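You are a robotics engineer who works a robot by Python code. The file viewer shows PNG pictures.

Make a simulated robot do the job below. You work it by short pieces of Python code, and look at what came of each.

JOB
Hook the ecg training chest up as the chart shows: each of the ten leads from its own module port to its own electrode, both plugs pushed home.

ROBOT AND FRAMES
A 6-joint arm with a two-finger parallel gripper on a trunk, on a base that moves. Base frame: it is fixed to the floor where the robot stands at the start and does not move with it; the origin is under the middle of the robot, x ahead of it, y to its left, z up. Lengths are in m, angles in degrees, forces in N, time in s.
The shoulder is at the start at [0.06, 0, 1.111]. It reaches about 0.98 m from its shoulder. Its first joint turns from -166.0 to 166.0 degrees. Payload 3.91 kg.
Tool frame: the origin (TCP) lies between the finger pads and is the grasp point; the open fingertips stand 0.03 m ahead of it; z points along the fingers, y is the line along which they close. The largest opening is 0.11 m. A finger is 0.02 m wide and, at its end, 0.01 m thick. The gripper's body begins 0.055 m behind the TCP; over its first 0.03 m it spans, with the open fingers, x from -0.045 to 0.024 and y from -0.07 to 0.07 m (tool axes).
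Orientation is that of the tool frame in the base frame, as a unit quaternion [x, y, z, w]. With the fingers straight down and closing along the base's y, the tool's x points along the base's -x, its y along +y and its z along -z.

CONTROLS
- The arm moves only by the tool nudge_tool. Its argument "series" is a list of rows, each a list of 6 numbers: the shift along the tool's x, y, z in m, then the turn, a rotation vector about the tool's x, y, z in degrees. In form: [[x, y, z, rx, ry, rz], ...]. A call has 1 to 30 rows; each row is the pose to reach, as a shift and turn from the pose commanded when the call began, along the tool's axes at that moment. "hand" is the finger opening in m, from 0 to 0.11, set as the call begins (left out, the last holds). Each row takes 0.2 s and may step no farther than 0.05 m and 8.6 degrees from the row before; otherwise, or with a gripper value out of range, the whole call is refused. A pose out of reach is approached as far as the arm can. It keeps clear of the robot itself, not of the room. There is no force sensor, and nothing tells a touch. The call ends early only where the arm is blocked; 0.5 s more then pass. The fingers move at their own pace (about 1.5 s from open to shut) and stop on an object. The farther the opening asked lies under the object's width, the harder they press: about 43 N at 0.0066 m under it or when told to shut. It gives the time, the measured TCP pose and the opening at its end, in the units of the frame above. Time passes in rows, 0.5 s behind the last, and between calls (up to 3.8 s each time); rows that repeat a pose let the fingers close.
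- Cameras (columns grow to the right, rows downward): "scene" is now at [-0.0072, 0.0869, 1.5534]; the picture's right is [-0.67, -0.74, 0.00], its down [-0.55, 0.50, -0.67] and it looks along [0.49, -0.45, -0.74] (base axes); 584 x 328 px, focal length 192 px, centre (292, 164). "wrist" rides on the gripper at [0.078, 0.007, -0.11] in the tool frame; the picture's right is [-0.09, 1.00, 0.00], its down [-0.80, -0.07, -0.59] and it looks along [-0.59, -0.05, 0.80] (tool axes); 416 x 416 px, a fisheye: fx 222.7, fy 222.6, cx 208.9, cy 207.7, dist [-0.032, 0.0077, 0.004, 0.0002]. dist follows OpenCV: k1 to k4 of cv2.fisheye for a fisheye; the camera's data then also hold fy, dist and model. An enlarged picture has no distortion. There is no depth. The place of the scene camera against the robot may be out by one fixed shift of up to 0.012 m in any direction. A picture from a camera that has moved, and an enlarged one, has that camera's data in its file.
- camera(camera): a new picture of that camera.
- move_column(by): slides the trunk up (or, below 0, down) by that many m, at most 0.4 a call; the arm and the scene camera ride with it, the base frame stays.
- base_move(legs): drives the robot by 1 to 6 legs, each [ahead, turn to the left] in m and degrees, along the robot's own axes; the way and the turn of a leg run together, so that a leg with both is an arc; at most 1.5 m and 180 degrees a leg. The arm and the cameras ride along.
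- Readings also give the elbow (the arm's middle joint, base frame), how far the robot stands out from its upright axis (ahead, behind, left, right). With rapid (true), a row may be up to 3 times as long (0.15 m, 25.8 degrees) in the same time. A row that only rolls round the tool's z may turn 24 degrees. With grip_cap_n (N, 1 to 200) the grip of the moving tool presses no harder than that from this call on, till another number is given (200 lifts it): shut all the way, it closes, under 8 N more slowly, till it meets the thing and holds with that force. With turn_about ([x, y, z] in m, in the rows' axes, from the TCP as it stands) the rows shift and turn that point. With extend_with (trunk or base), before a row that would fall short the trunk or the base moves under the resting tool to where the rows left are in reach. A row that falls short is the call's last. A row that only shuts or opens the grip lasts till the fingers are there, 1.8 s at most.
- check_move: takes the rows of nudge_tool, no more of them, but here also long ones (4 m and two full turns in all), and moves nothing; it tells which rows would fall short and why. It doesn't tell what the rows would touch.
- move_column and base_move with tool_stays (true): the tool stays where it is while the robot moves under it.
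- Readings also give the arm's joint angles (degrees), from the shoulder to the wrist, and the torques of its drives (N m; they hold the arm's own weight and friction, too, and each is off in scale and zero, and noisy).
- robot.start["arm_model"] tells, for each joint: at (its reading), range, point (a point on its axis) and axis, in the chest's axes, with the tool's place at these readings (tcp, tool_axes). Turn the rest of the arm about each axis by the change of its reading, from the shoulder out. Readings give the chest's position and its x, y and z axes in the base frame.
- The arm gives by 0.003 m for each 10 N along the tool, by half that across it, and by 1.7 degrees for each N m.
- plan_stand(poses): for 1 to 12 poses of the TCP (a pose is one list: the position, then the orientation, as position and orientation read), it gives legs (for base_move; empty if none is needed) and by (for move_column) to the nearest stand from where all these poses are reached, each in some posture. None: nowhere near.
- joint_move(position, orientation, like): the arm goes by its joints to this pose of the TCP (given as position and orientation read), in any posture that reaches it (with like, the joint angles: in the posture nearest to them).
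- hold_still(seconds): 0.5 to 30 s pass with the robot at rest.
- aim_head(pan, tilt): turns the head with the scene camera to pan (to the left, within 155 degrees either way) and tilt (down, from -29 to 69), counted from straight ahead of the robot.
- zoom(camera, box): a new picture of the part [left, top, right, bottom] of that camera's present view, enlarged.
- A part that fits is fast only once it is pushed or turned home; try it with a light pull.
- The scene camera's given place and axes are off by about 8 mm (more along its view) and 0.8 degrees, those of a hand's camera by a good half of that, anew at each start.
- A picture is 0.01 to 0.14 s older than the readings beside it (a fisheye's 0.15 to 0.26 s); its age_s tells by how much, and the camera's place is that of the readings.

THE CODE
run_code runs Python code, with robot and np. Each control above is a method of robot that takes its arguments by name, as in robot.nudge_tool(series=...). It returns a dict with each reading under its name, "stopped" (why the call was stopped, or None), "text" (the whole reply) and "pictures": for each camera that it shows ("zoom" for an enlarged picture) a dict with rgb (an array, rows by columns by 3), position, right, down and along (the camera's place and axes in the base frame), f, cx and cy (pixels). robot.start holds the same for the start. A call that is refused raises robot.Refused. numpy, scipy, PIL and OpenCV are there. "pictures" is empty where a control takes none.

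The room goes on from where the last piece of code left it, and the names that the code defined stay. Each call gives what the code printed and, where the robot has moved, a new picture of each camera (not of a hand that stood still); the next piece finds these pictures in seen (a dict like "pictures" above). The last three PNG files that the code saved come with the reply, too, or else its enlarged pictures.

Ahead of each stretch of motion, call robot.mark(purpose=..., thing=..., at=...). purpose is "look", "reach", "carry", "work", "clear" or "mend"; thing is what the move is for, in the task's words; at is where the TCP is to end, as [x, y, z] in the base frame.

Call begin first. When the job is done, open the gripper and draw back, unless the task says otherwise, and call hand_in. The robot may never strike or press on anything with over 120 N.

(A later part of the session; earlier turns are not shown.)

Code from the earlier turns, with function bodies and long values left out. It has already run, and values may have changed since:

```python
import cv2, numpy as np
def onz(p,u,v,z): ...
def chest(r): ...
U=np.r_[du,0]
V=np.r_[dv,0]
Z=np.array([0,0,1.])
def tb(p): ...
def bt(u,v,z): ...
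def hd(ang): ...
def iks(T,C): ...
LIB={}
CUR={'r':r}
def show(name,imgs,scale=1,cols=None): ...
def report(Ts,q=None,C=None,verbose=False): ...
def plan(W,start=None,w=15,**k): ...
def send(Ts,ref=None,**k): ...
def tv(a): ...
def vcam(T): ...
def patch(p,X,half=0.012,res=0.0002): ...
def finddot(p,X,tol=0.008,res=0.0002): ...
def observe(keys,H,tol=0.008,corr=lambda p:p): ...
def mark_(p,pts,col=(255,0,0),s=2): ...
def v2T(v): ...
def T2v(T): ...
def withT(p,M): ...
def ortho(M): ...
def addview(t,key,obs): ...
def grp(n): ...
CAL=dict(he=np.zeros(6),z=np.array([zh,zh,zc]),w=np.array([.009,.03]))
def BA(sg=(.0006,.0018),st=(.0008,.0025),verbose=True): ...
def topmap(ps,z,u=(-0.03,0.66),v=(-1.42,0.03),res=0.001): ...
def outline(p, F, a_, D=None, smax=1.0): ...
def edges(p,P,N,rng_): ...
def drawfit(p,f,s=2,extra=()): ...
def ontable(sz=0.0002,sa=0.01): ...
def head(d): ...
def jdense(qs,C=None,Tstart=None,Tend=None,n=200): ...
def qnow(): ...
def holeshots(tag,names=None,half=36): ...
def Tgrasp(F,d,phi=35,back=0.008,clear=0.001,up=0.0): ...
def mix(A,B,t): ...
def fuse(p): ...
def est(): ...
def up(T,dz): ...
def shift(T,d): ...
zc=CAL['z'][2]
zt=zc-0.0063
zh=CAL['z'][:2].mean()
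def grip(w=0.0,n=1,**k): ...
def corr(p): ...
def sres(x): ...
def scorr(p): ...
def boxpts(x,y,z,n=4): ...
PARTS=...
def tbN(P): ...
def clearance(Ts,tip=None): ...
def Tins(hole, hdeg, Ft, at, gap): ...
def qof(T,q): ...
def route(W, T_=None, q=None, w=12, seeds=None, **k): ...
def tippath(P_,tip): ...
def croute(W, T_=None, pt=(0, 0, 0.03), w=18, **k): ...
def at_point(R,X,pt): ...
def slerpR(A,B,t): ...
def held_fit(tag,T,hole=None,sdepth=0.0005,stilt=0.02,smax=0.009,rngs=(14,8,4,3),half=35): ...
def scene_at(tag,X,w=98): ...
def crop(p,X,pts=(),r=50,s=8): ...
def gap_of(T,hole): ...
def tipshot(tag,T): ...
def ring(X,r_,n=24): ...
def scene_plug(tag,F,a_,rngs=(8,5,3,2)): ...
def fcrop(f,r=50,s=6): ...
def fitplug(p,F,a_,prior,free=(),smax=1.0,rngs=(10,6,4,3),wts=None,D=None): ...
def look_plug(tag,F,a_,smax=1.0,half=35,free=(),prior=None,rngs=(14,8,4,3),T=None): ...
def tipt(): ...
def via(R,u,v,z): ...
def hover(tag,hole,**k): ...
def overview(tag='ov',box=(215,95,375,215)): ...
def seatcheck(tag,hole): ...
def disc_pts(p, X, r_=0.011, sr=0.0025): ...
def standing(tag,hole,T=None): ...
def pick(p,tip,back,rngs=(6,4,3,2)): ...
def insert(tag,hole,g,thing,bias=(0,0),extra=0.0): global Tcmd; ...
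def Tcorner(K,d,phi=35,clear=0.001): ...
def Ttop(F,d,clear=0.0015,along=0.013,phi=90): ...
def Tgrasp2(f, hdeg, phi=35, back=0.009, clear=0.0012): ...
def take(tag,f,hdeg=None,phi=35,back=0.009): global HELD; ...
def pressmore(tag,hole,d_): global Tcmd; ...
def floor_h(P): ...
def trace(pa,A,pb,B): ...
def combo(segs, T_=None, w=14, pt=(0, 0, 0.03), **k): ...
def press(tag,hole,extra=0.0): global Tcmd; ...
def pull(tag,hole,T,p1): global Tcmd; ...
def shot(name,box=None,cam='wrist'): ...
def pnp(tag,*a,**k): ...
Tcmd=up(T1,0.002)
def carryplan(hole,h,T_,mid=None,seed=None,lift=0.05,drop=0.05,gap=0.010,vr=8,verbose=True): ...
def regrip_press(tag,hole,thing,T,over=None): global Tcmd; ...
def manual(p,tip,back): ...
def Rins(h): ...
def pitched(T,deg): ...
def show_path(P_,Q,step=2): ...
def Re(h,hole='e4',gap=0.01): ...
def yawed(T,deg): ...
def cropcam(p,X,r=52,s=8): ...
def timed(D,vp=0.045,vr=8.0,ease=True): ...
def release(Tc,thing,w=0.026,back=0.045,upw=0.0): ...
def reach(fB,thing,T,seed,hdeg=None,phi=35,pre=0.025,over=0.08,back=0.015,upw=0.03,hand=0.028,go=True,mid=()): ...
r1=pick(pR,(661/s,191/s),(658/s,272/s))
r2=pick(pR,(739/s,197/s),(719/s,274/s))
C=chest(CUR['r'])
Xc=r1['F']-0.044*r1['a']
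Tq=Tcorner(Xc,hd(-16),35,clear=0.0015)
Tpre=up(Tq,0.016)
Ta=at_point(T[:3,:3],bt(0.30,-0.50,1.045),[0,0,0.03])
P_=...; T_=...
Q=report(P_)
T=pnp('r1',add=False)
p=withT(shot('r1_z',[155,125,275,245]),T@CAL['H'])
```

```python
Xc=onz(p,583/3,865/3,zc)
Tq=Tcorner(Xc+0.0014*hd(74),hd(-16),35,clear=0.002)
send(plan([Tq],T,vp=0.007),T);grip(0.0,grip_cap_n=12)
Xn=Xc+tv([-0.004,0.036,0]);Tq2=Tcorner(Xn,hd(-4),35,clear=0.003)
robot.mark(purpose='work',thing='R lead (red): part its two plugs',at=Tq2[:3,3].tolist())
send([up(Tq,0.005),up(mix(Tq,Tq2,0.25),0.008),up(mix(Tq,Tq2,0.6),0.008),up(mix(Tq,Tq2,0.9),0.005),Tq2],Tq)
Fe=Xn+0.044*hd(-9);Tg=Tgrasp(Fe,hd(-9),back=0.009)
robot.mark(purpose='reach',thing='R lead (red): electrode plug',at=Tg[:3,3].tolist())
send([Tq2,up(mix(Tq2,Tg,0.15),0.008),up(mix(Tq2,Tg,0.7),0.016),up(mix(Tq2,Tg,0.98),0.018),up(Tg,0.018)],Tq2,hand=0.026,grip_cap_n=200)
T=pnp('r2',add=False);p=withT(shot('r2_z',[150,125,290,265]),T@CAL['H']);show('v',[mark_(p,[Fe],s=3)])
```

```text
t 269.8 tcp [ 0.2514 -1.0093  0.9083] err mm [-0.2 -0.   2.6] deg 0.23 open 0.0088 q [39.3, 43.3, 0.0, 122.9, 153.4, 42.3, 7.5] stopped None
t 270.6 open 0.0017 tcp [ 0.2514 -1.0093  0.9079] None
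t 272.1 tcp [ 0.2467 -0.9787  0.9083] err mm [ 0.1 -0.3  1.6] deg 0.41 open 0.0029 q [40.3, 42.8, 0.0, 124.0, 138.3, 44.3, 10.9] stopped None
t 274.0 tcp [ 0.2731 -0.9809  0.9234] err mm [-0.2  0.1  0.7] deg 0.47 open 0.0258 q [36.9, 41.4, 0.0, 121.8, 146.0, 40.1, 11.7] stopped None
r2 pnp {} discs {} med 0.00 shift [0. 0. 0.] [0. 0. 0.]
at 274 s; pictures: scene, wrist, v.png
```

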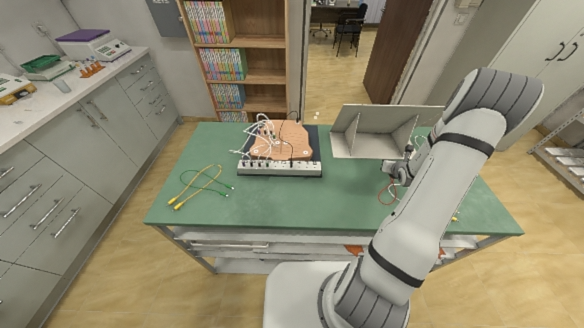

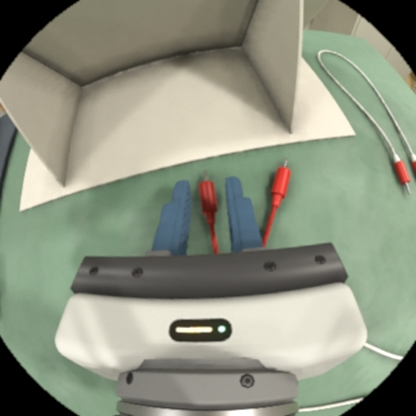

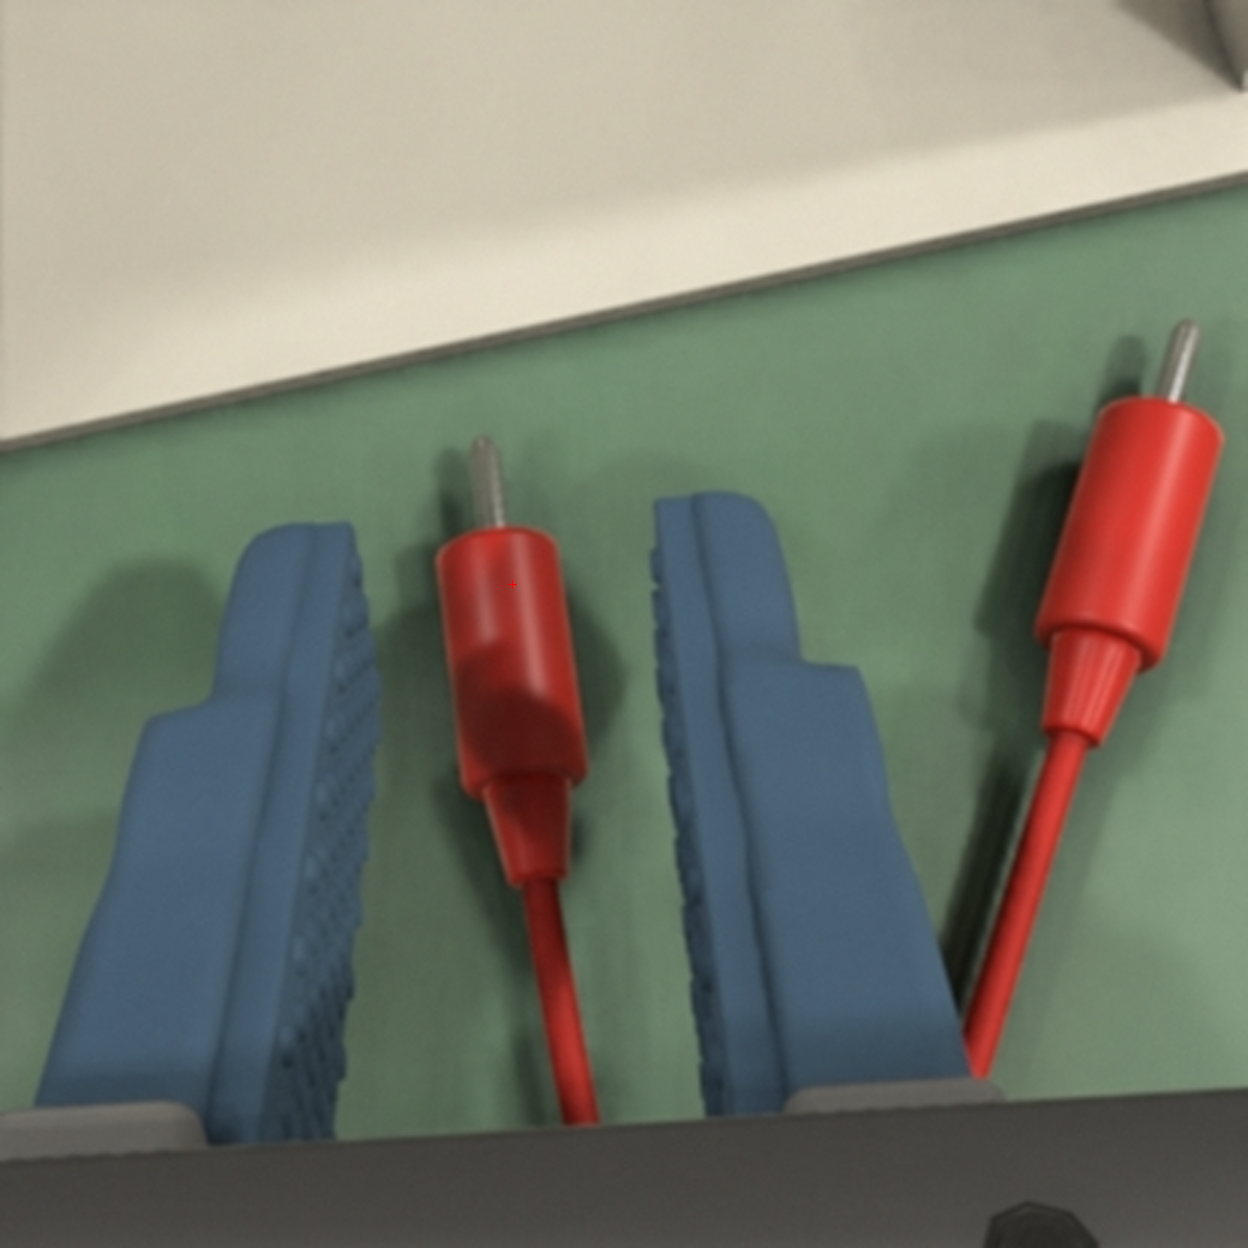

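```python
m=manual(p,(484/3,436/3),(526/3,785/3))
f=look_plug('r2',m['F'],m['a'],T=T,rngs=(14,8,4,3))
g=take('r3',f);show('v',[drawfit(f['p'],f),drawfit(g['p'],g)])
T_=est();C=chest(CUR['r']);Th=Re(-15,'eR',0.011)
Ra=Re(-85);Rb=Re(-70)
P1,T_=combo([('c',[up(shift(T_,-0.01*U),0.05)]),('j',via(Ra,0.21,-0.95,1.39),np.array([25,5,0,77,-20,75,45.])),('c',[via(Rb,0.135,-0.79,1.385),via(Rb,0.14,-0.78,1.305),via(Re(-55),0.20,-0.72,1.22),via(Re(-35),0.29,-0.645,1.11),up(Th,0.04),Th])],T_,w=20,vp=0.04)
Q=report(P1);print(clearance(P1,tipt()));show_path(P1,Q)
```

```text
len 0.040104474832363284
r2 F [ 0.3122 -0.9854  0.8856] head -3.9 az -0.000 rms 1.19 {'t': 0.39, 'f': 0.03, 'b': -1.43, 'r': -0.18, 'p': 0.71} {} in tool [-8.7706 -2.8357 53.3679] [ 0.5743 -0.0957  0.8131] corner 19.8
t 275.2 tcp [ 0.2756 -0.9811  0.9057] err mm [-1.3  1.9  0.8] deg 0.25 open 0.0258 q [38.6, 44.8, 0.0, 119.3, 138.1, 42.6, 13.1] stopped None
t 276.0 open 0.0116 tcp [ 0.2756 -0.9812  0.9057] None
r3 pnp {} discs {} med 0.00 shift [0. 0. 0.] [0. 0. 0.]
r3 F [ 0.3124 -0.9841  0.8856] head -3.9 az 0.000 rms 1.25 {'p': 0.69, 'f': -0.05, 'b': -0.69, 't': 1.68} {} in tool [ 4.063  -0.1826 40.3762] [0.5701 0.0001 0.8216] corner 1.6
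41 rows; lim ok True ikerr 0.0000 maxstep [ 5  5  0  7 11  7 10] end [-15  29   0 118 -81  17 107]
{'body': (40, 0), 'shell': (71, 0), 'cam': (132, 40), 'wrist': (78, 0), 'tip': (11, 40)}
0 [ 0.3085 -0.9841  0.905 ] [ 1.   -0.07  0.  ] [ 39  42   0 120 136  41  15]
2 [ 0.2969 -0.9797  0.968 ] [0.99 0.13 0.07] [ 44  36   0 121 118  46  21]
4 [ 0.289  -0.9738  1.0097] [0.92 0.38 0.12] [ 48  34   0 116  98  53  24]
6 [ 0.2802 -0.9681  1.052 ] [0.78 0.61 0.1 ] [ 50  32   0 109  81  61  28]
8 [ 0.2706 -0.9629  1.095 ] [0.61 0.79 0.01] [ 50  30   0 101  66  69  32]
10 [ 0.2605 -0.9585  1.1388] [ 0.41  0.9  -0.14] [48 28  0 92 52 76 36]
12 [ 0.2503 -0.9551  1.1832] [ 0.23  0.91 -0.34] [44 25  0 83 38 82 39]
14 [ 0.2404 -0.9528  1.2281] [ 0.09  0.83 -0.56] [40 22  0 77 25 85 42]
16 [ 0.2312 -0.9514  1.2729] [-0.    0.66 -0.75] [34 18  0 72 10 87 46]
18 [ 0.2228 -0.9507  1.3172] [-0.03  0.43 -0.9 ] [27 14  0 71 -5 87 53]
20 [ 0.2151 -0.9503  1.3606] [-0.02  0.18 -0.98] [ 20  11   0  71 -21  86  62]
22 [ 0.1914 -0.9104  1.3888] [-0. -0. -1.] [ 12   4   0  79 -33  86  70]
24 [ 0.1581 -0.8393  1.3865] [ 0. -0. -1.] [  3  -5   0  88 -33  86  73]
26 [ 0.1374 -0.7853  1.3473] [ 0.  0. -1.] [ -6 -10   0  99 -34  83  79]
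28 [ 0.1601 -0.7599  1.2766] [ 0.  0. -1.] [ -9  -8   0 108 -35  73  84]
30 [ 0.2015 -0.7196  1.2191] [ 0. -0. -1.] [-12  -2   0 112 -37  62  84]
32 [ 0.2466 -0.6812  1.163 ] [ 0. -0. -1.] [-15   4   0 113 -40  51  83]
34 [ 0.2893 -0.6451  1.1039] [ 0.  0. -1.] [-16  12   0 114 -44  40  82]
36 [ 0.3155 -0.6201  1.0318] [-0. -0. -1.] [-15  20   0 116 -54  26  85]
38 [ 0.3285 -0.6074  0.9648] [ 0.  0. -1.] [-15  27   0 117 -75  18 101]
40 [ 0.3285 -0.6074  0.9518] [ 0.  0. -1.] [-15  29   0 118 -81  17 107]
at 276 s; pictures: scene, wrist, v.png
```

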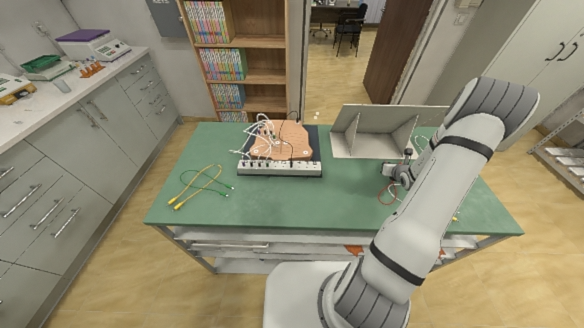

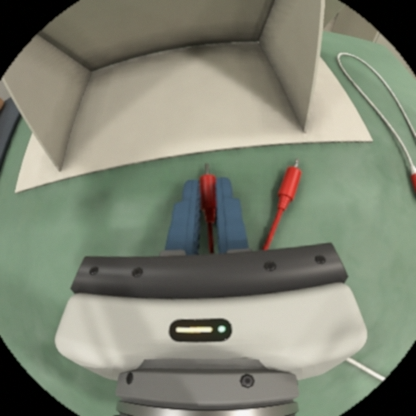

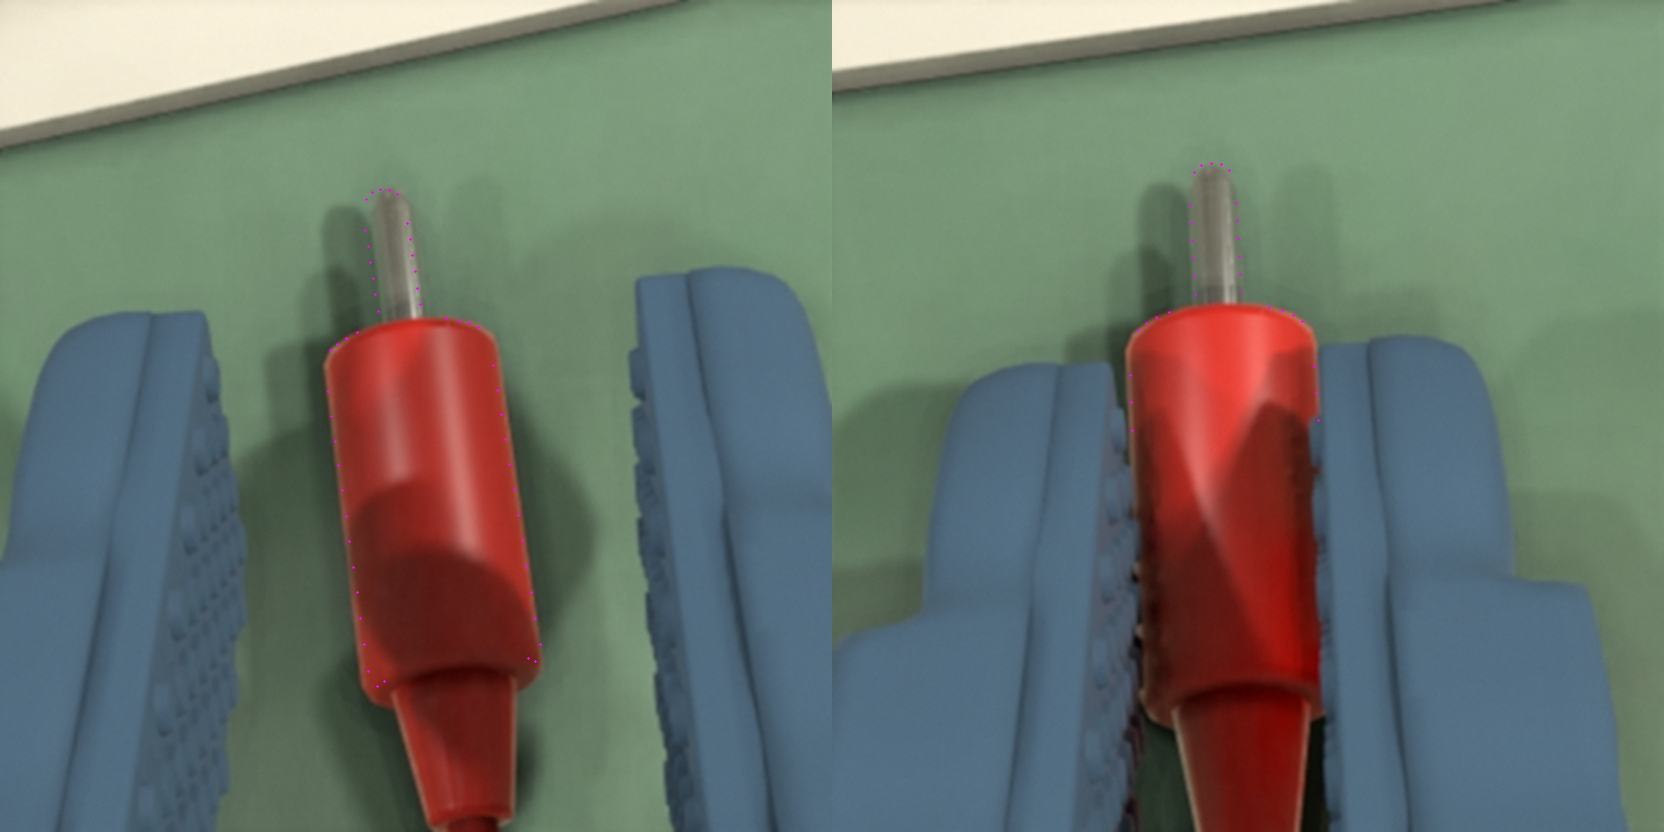

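```python
P1,T_=combo([('c',[up(shift(T_,-0.01*U),0.05)]),('j',via(Ra,0.21,-0.95,1.39),np.array([25,5,0,77,-20,75,45.])),('c',[via(Rb,0.135,-0.79,1.385)])],T_,w=20,vp=0.04);report(P1)
robot.mark(purpose='carry',thing='R lead (red): plug to electrode R',at=Th[:3,3].tolist())
send(P1,T_)
sA=scorr(shot('sA',(250,60,480,240),'scene'));wA=corr(shot('wA'));show('v',[sA],2.5)
```

```text
29 rows; lim ok True ikerr 0.0000 maxstep [ 5  5  0  5 10  4  5] end [ -5  -9   0  93 -34  87  75]
t 282.1 tcp [ 0.1289 -0.7712  1.42  ] err mm [ 0.5  0.2 -0.5] deg 0.05 open 0.0115 q [-5.3, -8.9, 0.0, 92.7, -33.7, 87.6, 75.6] stopped None
at 282 s; pictures: scene, wrist, v.png
```

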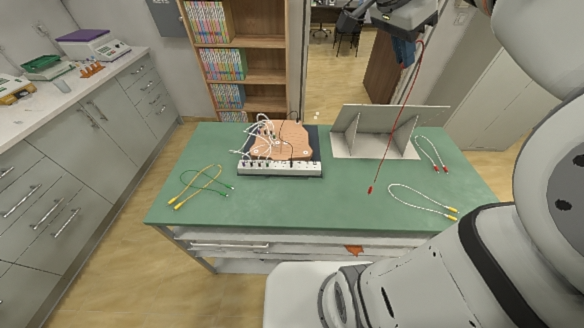

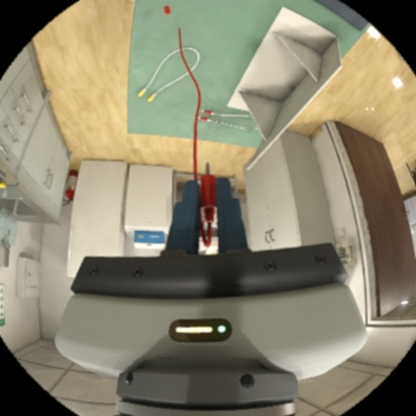

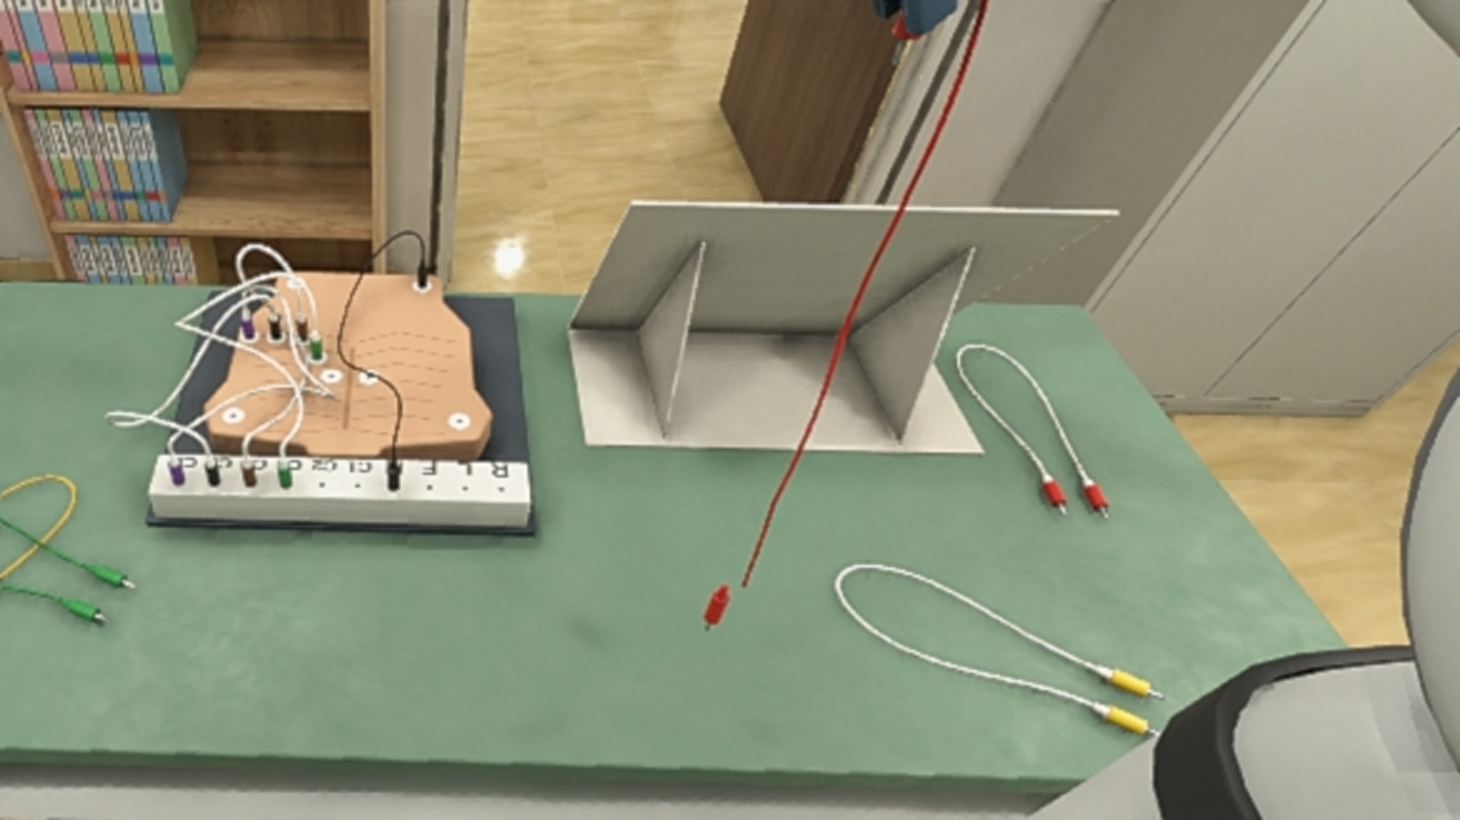

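```python
sB=scorr(shot('sB',(320,150,420,225),'scene'));show('v',[sB],2)
```

```text
at 286 s; pictures: v.png
```

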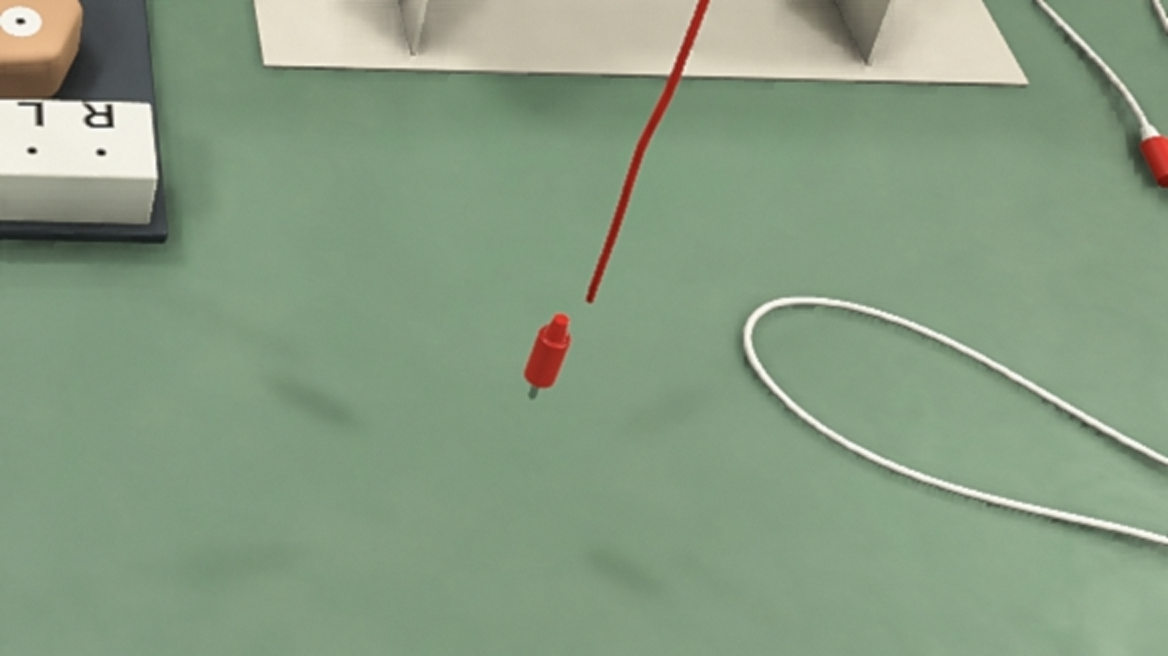

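```python
T_=est()
P_,T_=croute([via(Rb,0.145,-0.775,1.305),via(Re(-55),0.205,-0.715,1.225),via(Re(-35),0.29,-0.645,1.12),up(Th,0.04),Th],T_,w=20,vp=0.034);Q=report(P_);print(clearance(P_,tipt()))
robot.mark(purpose='carry',thing='R lead (red): plug to electrode R',at=Th[:3,3].tolist())
send(P_,T_);g=hover('r4','eR');ov=overview('ov',(270,110,430,235));
```

```text
18 rows; lim ok True ikerr 0.0000 maxstep [ 2  4  0  5 10  6  9] end [-15  29   0 118 -81  17 107]
{'body': (92, 17), 'shell': (81, 17), 'cam': (132, 17), 'wrist': (111, 17), 'tip': (11, 17)}
t 294.1 tcp [ 0.3072 -0.6021  0.9857] err mm [-2.3 -0.  -1.6] deg 0.44 open 0.0115 q [-15.0, 28.9, 0.0, 117.7, -80.1, 17.6, 106.0] stopped None
r4 pnp {'R': 0.3, 'L': 0.6, 'F': 0.5, 'C1': 0.4, 'C2': 0.5, 'eL': 0.3, 'eR': 0.6, 'eF': 0.8, 'e1': 0.5, 'e2': 0.5} discs {'eL': 35, 'eR': 35, 'e1': 25, 'e2': 36, 'e3': 25} med 0.53 shift [ 1.3 -0.1 -0.8] [ 0.07 -0.08 -0.07]
r4 in tool [ 3.9328  0.0596 40.746 ] [0.5749 0.0052 0.8182] was [ 4.063  -0.1826 40.3762] rms 0.55 {'p': -0.57, 'f': 0.05, 'b': 0.73, 't': -0.41}
   tip - hole mm (u,v,z) [-2.84  0.4   8.68] lean deg (u,v) [-0.6 -0. ]
at 294 s; pictures: scene, wrist, v.png, v2.png
```

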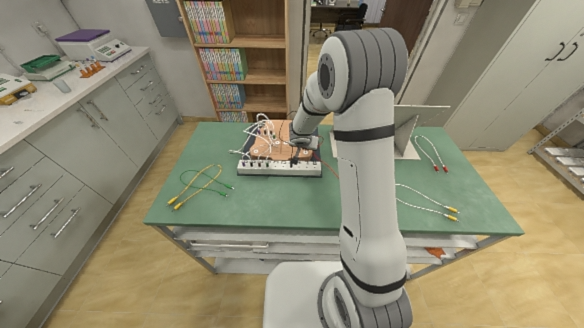

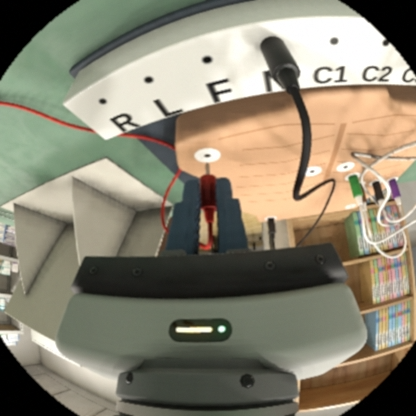

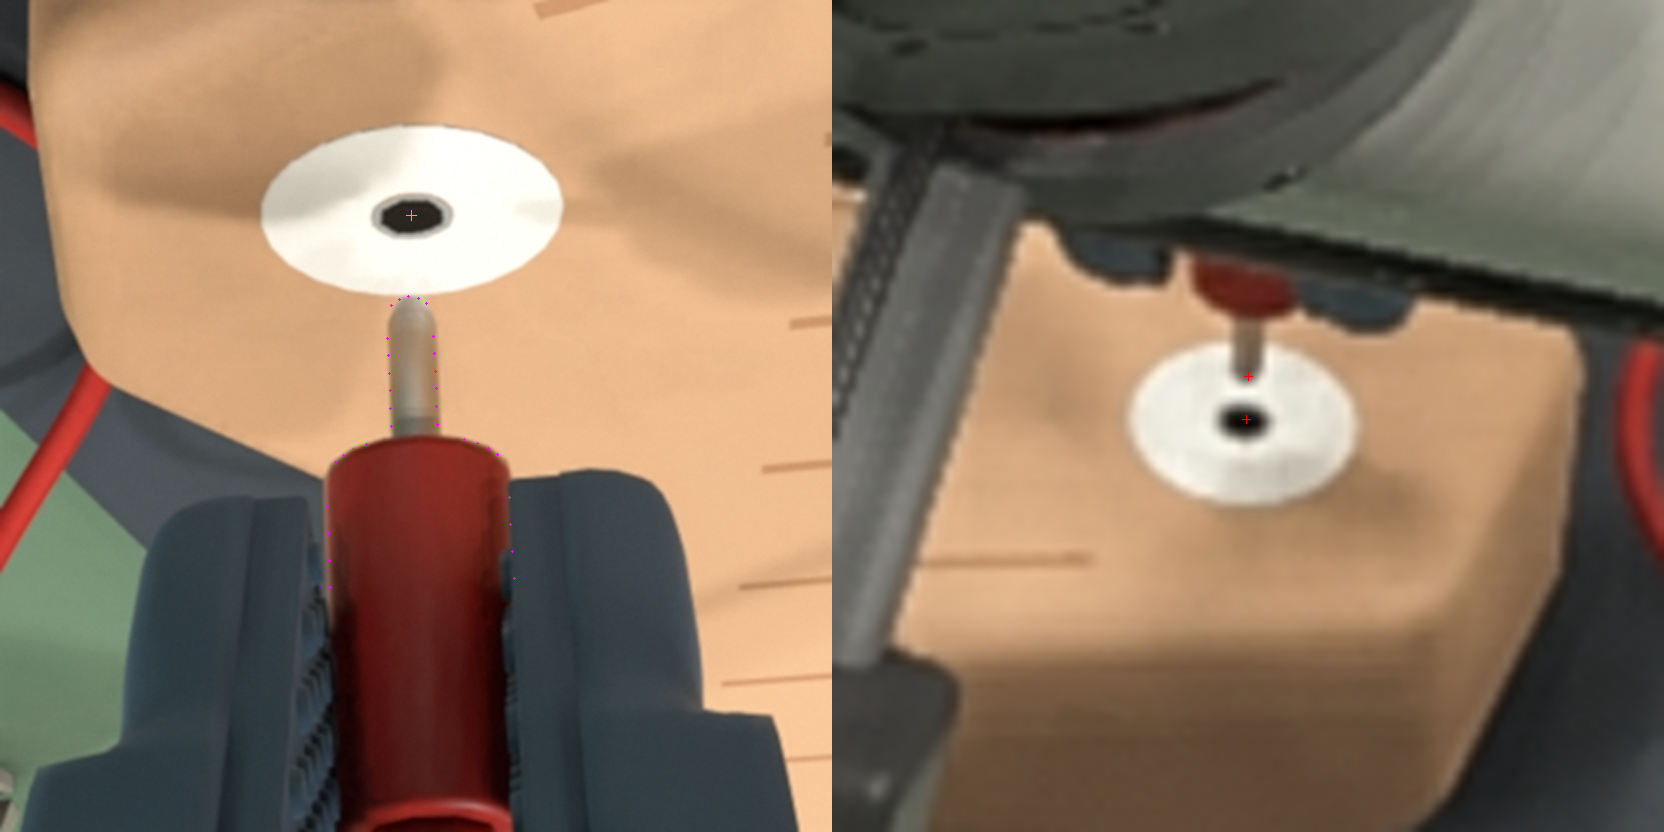

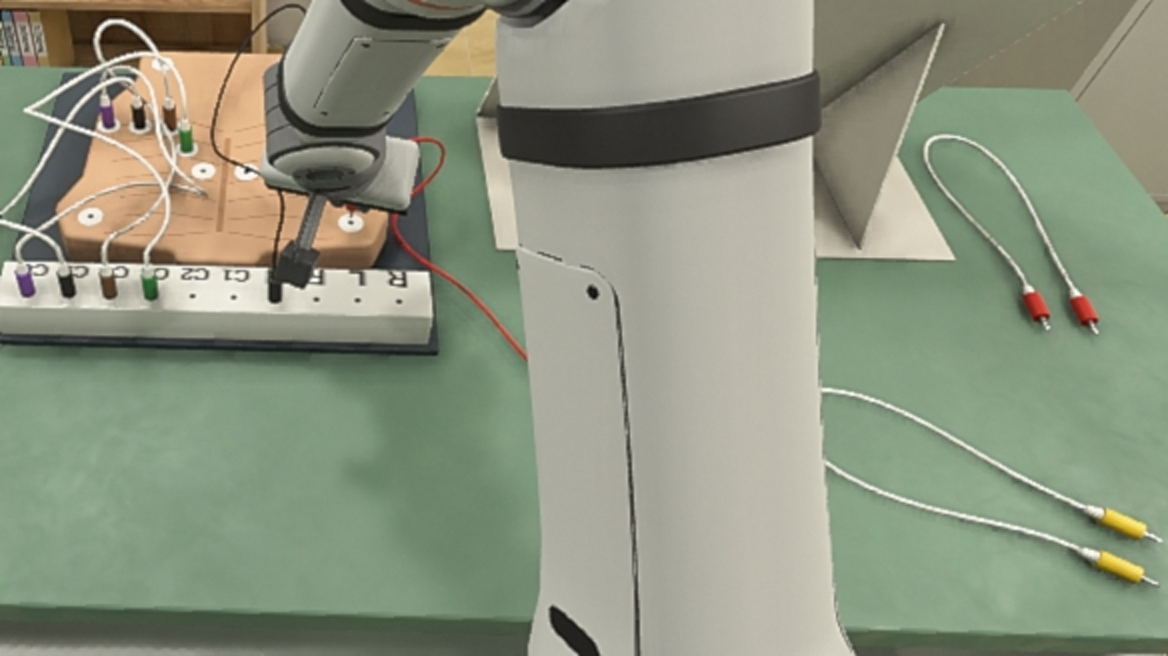

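```python
T=insert('r5','eR',g,'R lead (red): plug in electrode R')
```

```text
t 295.4 tcp [ 0.3093 -0.6019  0.973 ] err mm [-0.2  0.2  3.4] deg 0.27 open 0.0115 q [-14.9, 30.6, 0.0, 117.6, -86.3, 17.5, 112.4] stopped None
r5a pnp {'R': 0.2, 'L': 0.2, 'F': 0.2, 'C1': 0.1, 'C2': 0.3, 'e2': 0.8} discs {'eR': 33, 'e1': 22, 'e2': 36, 'e3': 25} med 0.59 shift [ 0.9 -0.6 -0.5] [0.07 0.09 0.02]
   short of cmd mm [-0.4  0.   3.1] front - hole [-0.12 -0.02 10.04] tq [0.59, -15.58, 0.09, -3.25, 0.15, 0.14, -0.18]
t 296.4 tcp [ 0.3081 -0.6006  0.964 ] err mm [-1.4  1.4 14.5] deg 1.64 open 0.0115 q [-15.3, 32.1, 0.0, 118.0, -95.0, 18.5, 121.6] stopped None
r5b pnp {'R': 0.3, 'L': 0.1, 'F': 0.2, 'C1': 0.2, 'C2': 0.4} discs {'eR': 15, 'e1': 20, 'e2': 36, 'e3': 25} med 0.41 shift [ 1.2 -0.4  1.7] [ 0.2   0.13 -0.07]
   short of cmd mm [-1.2  0.5 12.7] front - hole [-0.22  0.14  0.03] tq [-1.13, -3.18, 0.03, 5.36, 0.77, -2.53, -0.07]
t 297.1 tcp [ 0.3089 -0.6019  0.9623] err mm [-0.6  0.1 -2.9] deg 0.30 open 0.0115 q [-15.0, 31.6, 0.0, 117.5, -87.8, 17.7, 114.1] stopped None
r5c pnp {'R': 1.0, 'L': 1.0, 'F': 0.6, 'C1': 0.6, 'C2': 0.6, 'e2': 0.0} discs {'eR': 14, 'e1': 14, 'e2': 28} med 0.62 shift [1.8 0.1 0. ] [ 0.11 -0.59  0.17]
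   short of cmd mm [-0.7  0.4 -2.8] front - hole [-0.24  0.11 -0.05] tq [-0.03, -19.04, -0.03, -6.88, -0.69, -0.12, 0.09]
at 297 s; pictures: scene, wrist, v.png
```

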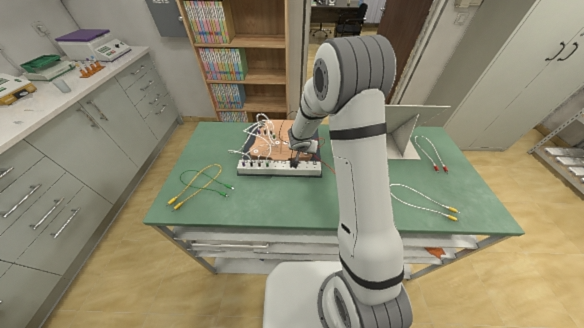

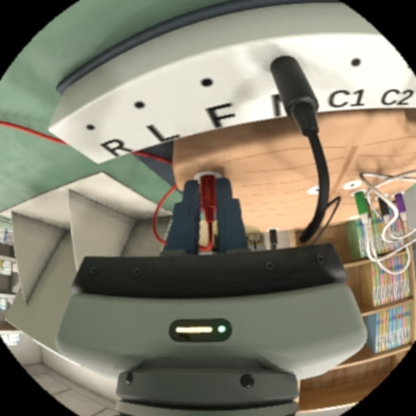

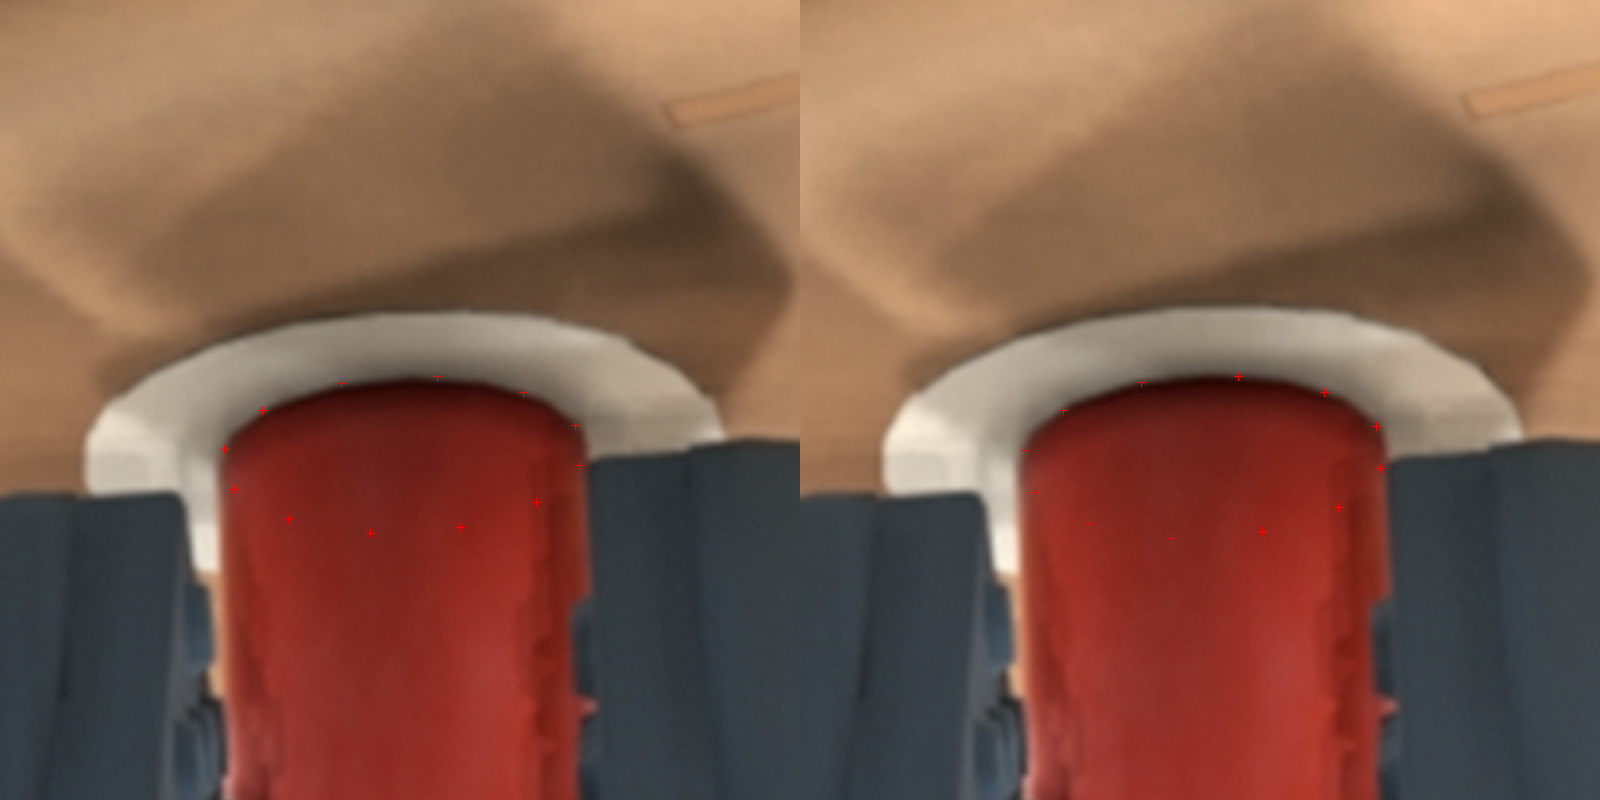

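```python
Tr=release(Tcmd,'R lead: electrode plug',w=0.026,back=0.055)
T=pnp('r6',add=False)
fs=[standing('r6',h_,T) for h_ in ('eR','eN','N')]
show('v',[drawfit(x['p'],x) for x in fs[1:]])
wA=withT(LIB['r6'],T@CAL['H']);ov=overview('ov',(270,110,430,235));
print(tb(onz(ov,490/2,315/2,zt+0.002)),tb(onz(ov,525/2,357/2,zt+0.002)))
```

```text
t 298.8 tcp [ 0.2778 -0.5937  1.0121] err mm [-1.6 -0.1  1.6] deg 0.59 open 0.0265 q [-17.0, 23.4, 0.0, 121.7, -76.0, 18.9, 103.6] stopped None
r6 pnp {'R': 0.2, 'L': 0.2, 'F': 0.2, 'C1': 0.3, 'C2': 0.3, 'eF': 0.8, 'e1': 0.4, 'e2': 0.2} discs {'eL': 19, 'eR': 27, 'e1': 36, 'e2': 36} med 0.47 shift [1.1 1.1 0. ] [0.13 0.01 0.06]
eR front mm [-0.16 -0.06  0.1 ] rear z 26.74 lean [ 0.2 -0.1]
eN front mm [0.   0.22 0.2 ] rear z 27.46 lean [ 0.  -0.2]
N front mm [-0.24 -0.1   0.48] rear z 27.72 lean [ 0.4 -0.3]
[ 0.2628 -0.7288  0.8813] [ 0.2172 -0.7525  0.8813]
at 299 s; pictures: scene, wrist, v.png, v2.png
```

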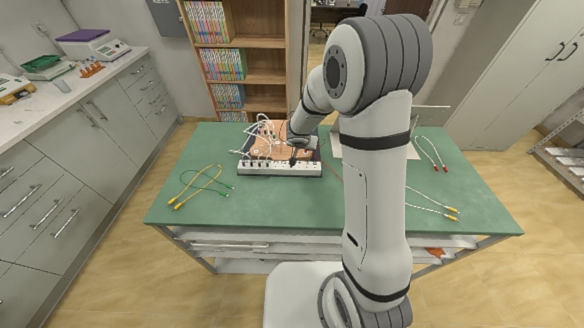

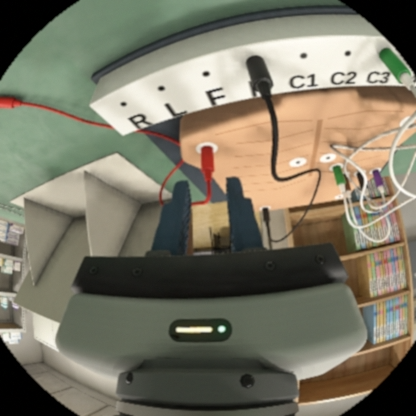

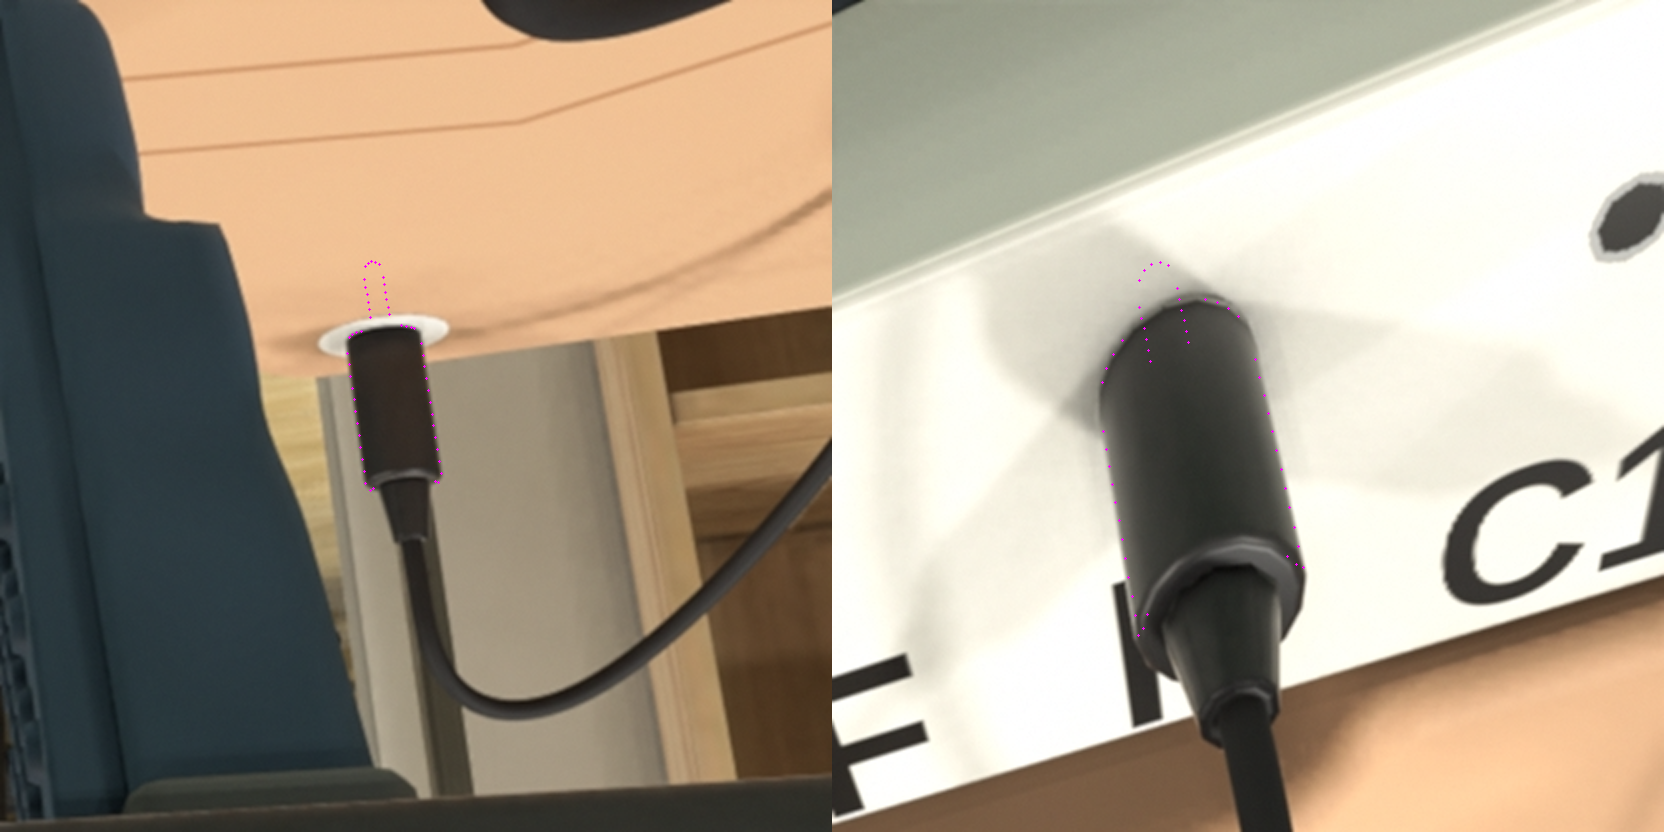

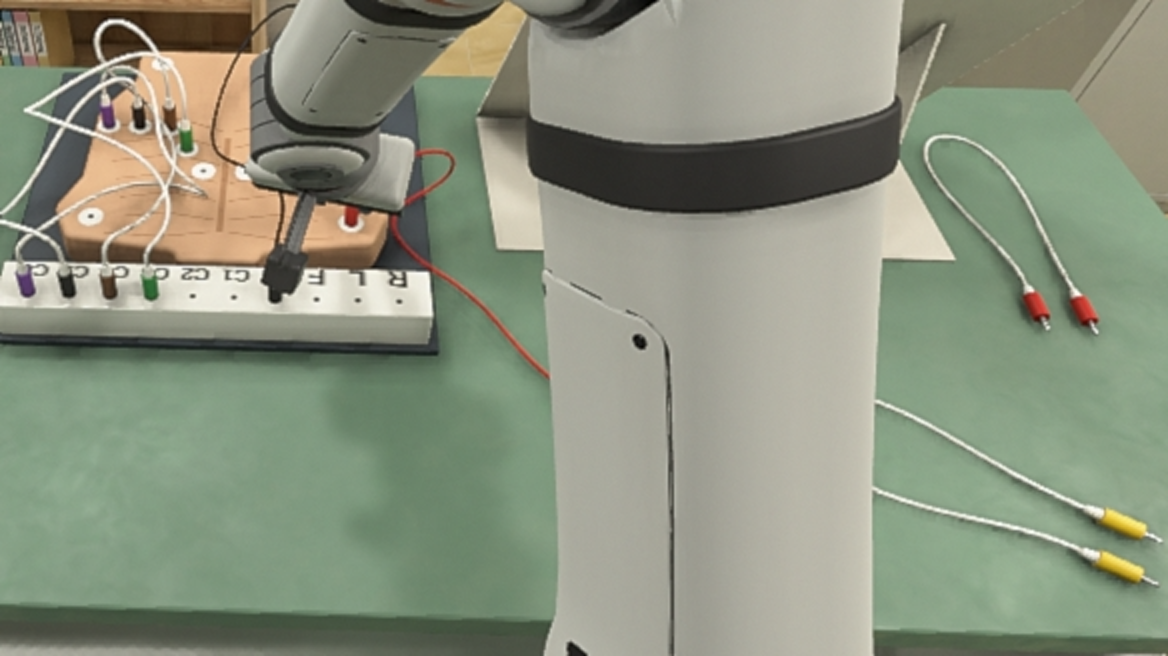

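```python
p=withT(shot('r6_e',[0,70,70,140]),T@CAL['H']);show('v',[p],2)
for px in [(22,104),(3,101),(45,110)]:print(tb(onz(wA,*px,zc)))
```

```text
[ 0.1899 -0.7736  0.8856]
[ 0.1678 -0.7897  0.8856]
[ 0.2171 -0.7579  0.8856]
at 299 s; pictures: v.png
```

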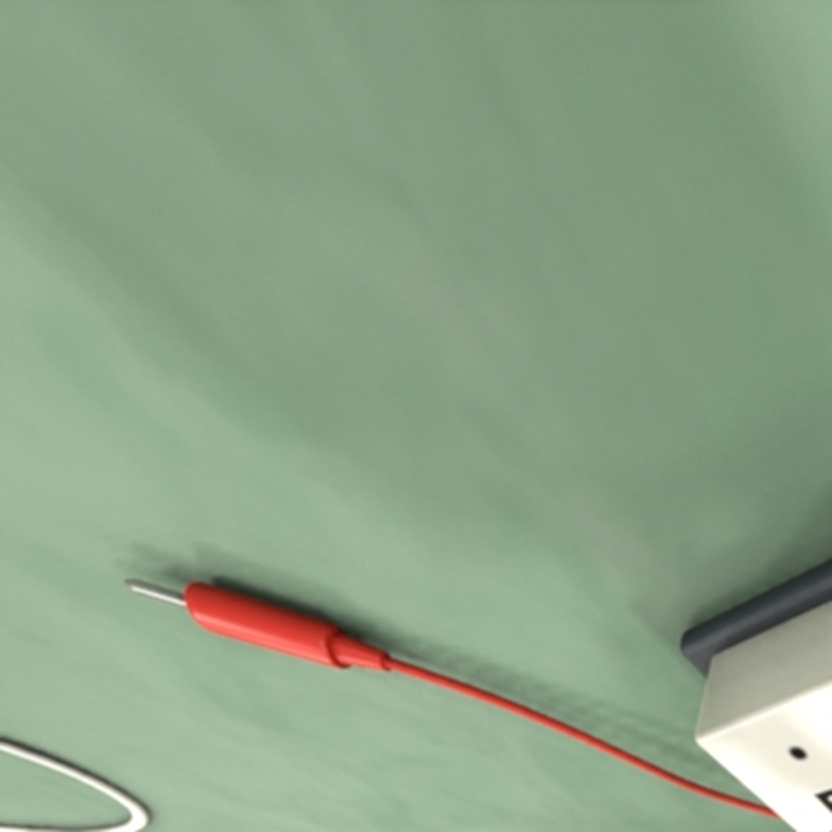

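```python
fB=pick(p,(126/2,583/2),(340/2,648/2));print(tb(fB['F']),head(fB['a']),fB['rms'])
for hh in (head(fB['a']),-150,-160,-170):
    for phi in (35,45,50):
        Tg=Tgrasp2(fB,hh,phi);print(round(hh),phi,clearance([Tg]),[x.round().tolist() for x in iks(Tg,C)[0]][:1])
print({k:(v.min(0),v.max(0)) for k,v in PARTS.items()})
```

```text
[ 0.1616 -0.7986  0.8856] -138.5893402931228 0.11474785603692444
-139 35 {'body': (-10, 0), 'shell': (10, 0), 'cam': (146, 0), 'wrist': (18, 0)} [[-2.0, 53.0, 0.0, 96.0, -31.0, 81.0, -18.0]]
-139 45 {'body': (35, 0), 'shell': (39, 0), 'cam': (154, 0), 'wrist': (60, 0)} [[-0.0, 48.0, 0.0, 102.0, -29.0, 71.0, -20.0]]
-139 50 {'body': (43, 0), 'shell': (75, 0), 'cam': (156, 0), 'wrist': (83, 0)} [[1.0, 45.0, 0.0, 105.0, -27.0, 65.0, -21.0]]
-150 35 {'body': (-10, 0), 'shell': (10, 0), 'cam': (146, 0), 'wrist': (-12, 0)} [[1.0, 55.0, 0.0, 92.0, -24.0, 85.0, -16.0]]
-150 45 {'body': (26, 0), 'shell': (39, 0), 'cam': (154, 0), 'wrist': (79, 0)} [[2.0, 49.0, 0.0, 98.0, -22.0, 75.0, -17.0]]
-150 50 {'body': (38, 0), 'shell': (68, 0), 'cam': (156, 0), 'wrist': (88, 0)} [[3.0, 47.0, 0.0, 101.0, -21.0, 69.0, -17.0]]
-160 35 {'body': (20, 0), 'shell': (45, 0), 'cam': (146, 0), 'wrist': (-105, 0)} [[4.0, 56.0, 0.0, 89.0, -18.0, 88.0, -13.0]]
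-160 45 {'body': (35, 0), 'shell': (69, 0), 'cam': (154, 0), 'wrist': (-5, 0)} [[5.0, 50.0, 0.0, 95.0, -17.0, 77.0, -13.0]]
-160 50 {'body': (43, 0), 'shell': (77, 0), 'cam': (156, 0), 'wrist': (48, 0)} [[5.0, 48.0, 0.0, 99.0, -16.0, 72.0, -14.0]]
-170 35 {'body': (20, 0), 'shell': (51, 0), 'cam': (146, 0), 'wrist': (-141, 0)} [[7.0, 57.0, 0.0, 86.0, -12.0, 91.0, -9.0]]
-170 45 {'body': (35, 0), 'shell': (69, 0), 'cam': (154, 0), 'wrist': (-50, 0)} [[7.0, 51.0, 0.0, 93.0, -11.0, 80.0, -9.0]]
-170 50 {'body': (43, 0), 'shell': (77, 0), 'cam': (156, 0), 'wrist': (16, 0)} [[8.0, 48.0, 0.0, 97.0, -11.0, 74.0, -10.0]]
{'body': (array([-0.045, -0.07 , -0.085]), array([ 0.024,  0.07 , -0.055])), 'shell': (array([-0.028, -0.07 , -0.11 ]), array([ 0.028,  0.07 , -0.085])), 'cam': (array([ 0.0686, -0.0138, -0.14  ]), array([ 0.112 ,  0.0293, -0.0968])), 'wrist': (array([-0.0631, -0.0645, -0.2699]), array([ 0.0649,  0.0629, -0.0919]))}
at 299 s; pictures: none, as the robot has not moved
```

```python
def boxpts(lo,hi,d=0.006):
    ax=[np.linspace(l,h,max(2,int(np.ceil((h-l)/d))+1)) for l,h in zip(lo,hi)];P=np.stack(np.meshgrid(*ax),-1).reshape(-1,3)
    return P[np.any((P==np.array(lo))|(P==np.array(hi)),axis=1)]
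print({k:len(v) for k,v in PARTS.items()})
PARTS['body']=boxpts([-0.045,-0.07,-0.085],[0.024,0.07,-0.055]);PARTS['shell']=boxpts([-0.028,-0.07,-0.11],[0.028,0.07,-0.085])
for hh in (head(fB['a']),-145):
    Tg=Tgrasp2(fB,hh,45);X=tbN(PARTS['body']@Tg[:3,:3].T+Tg[:3,3])
    lo=np.array([0.222,-0.667,zt]);hi=np.array([0.275,-0.315,zh]);print(hh,clearance([Tg]),np.linalg.norm(np.maximum(0,np.maximum(lo-X,X-hi)),axis=1).min())
P_,Q=reach(fB,'R lead (red): module plug',T,[0,40,0,102,-29,75,-20],phi=45,go=False,over=0.09,back=0.015,upw=0.025)
for T1,q in list(zip(P_,Q))[::2]:print(tb((T1@[0,0,0.03,1])[:3]),q.round())
```

```text
{'body': 432, 'shell': 432, 'cam': 80, 'wrist': 160}
-138.5893402931228 {'body': (35, 0), 'shell': (39, 0), 'cam': (154, 0), 'wrist': (60, 0)} 0.013193325463560427
-145 {'body': (6, 0), 'shell': (32, 0), 'cam': (154, 0), 'wrist': (79, 0)} 0.008148268457762823
18 rows; lim ok True ikerr 0.0000 maxstep [ 2  5  0  2  9  7 14] end [ -1  45   0 102 -28  73 -21]
{'body': (60, 17), 'shell': (64, 17), 'cam': (178, 0), 'wrist': (85, 17), 'tip': (32, 17)}
[ 0.2902 -0.5964  1.0091] [-17.  21.   0. 122. -68.  20.  95.]
[ 0.2676 -0.6274  1.0209] [-18.  19.   0. 120. -56.  33.  73.]
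[ 0.2488 -0.6588  1.0172] [-18.  21.   0. 118. -49.  43.  56.]
[ 0.2307 -0.689   1.0136] [-15.  24.   0. 115. -43.  53.  38.]
[ 0.2134 -0.718   1.0102] [-12.  26.   0. 111. -38.  61.  20.]
[ 0.1967 -0.7457  1.007 ] [ -8.  30.   0. 108. -33.  69.   3.]
[ 0.1808 -0.7723  1.0038] [ -4.  33.   0. 104. -29.  76. -13.]
[ 0.1689 -0.7922  0.9599] [ -1.  40.   0. 102. -27.  77. -24.]
[ 0.1689 -0.7922  0.9129] [ -1.  45.   0. 102. -28.  73. -21.]
at 299 s; pictures: none, as the robot has not moved
```

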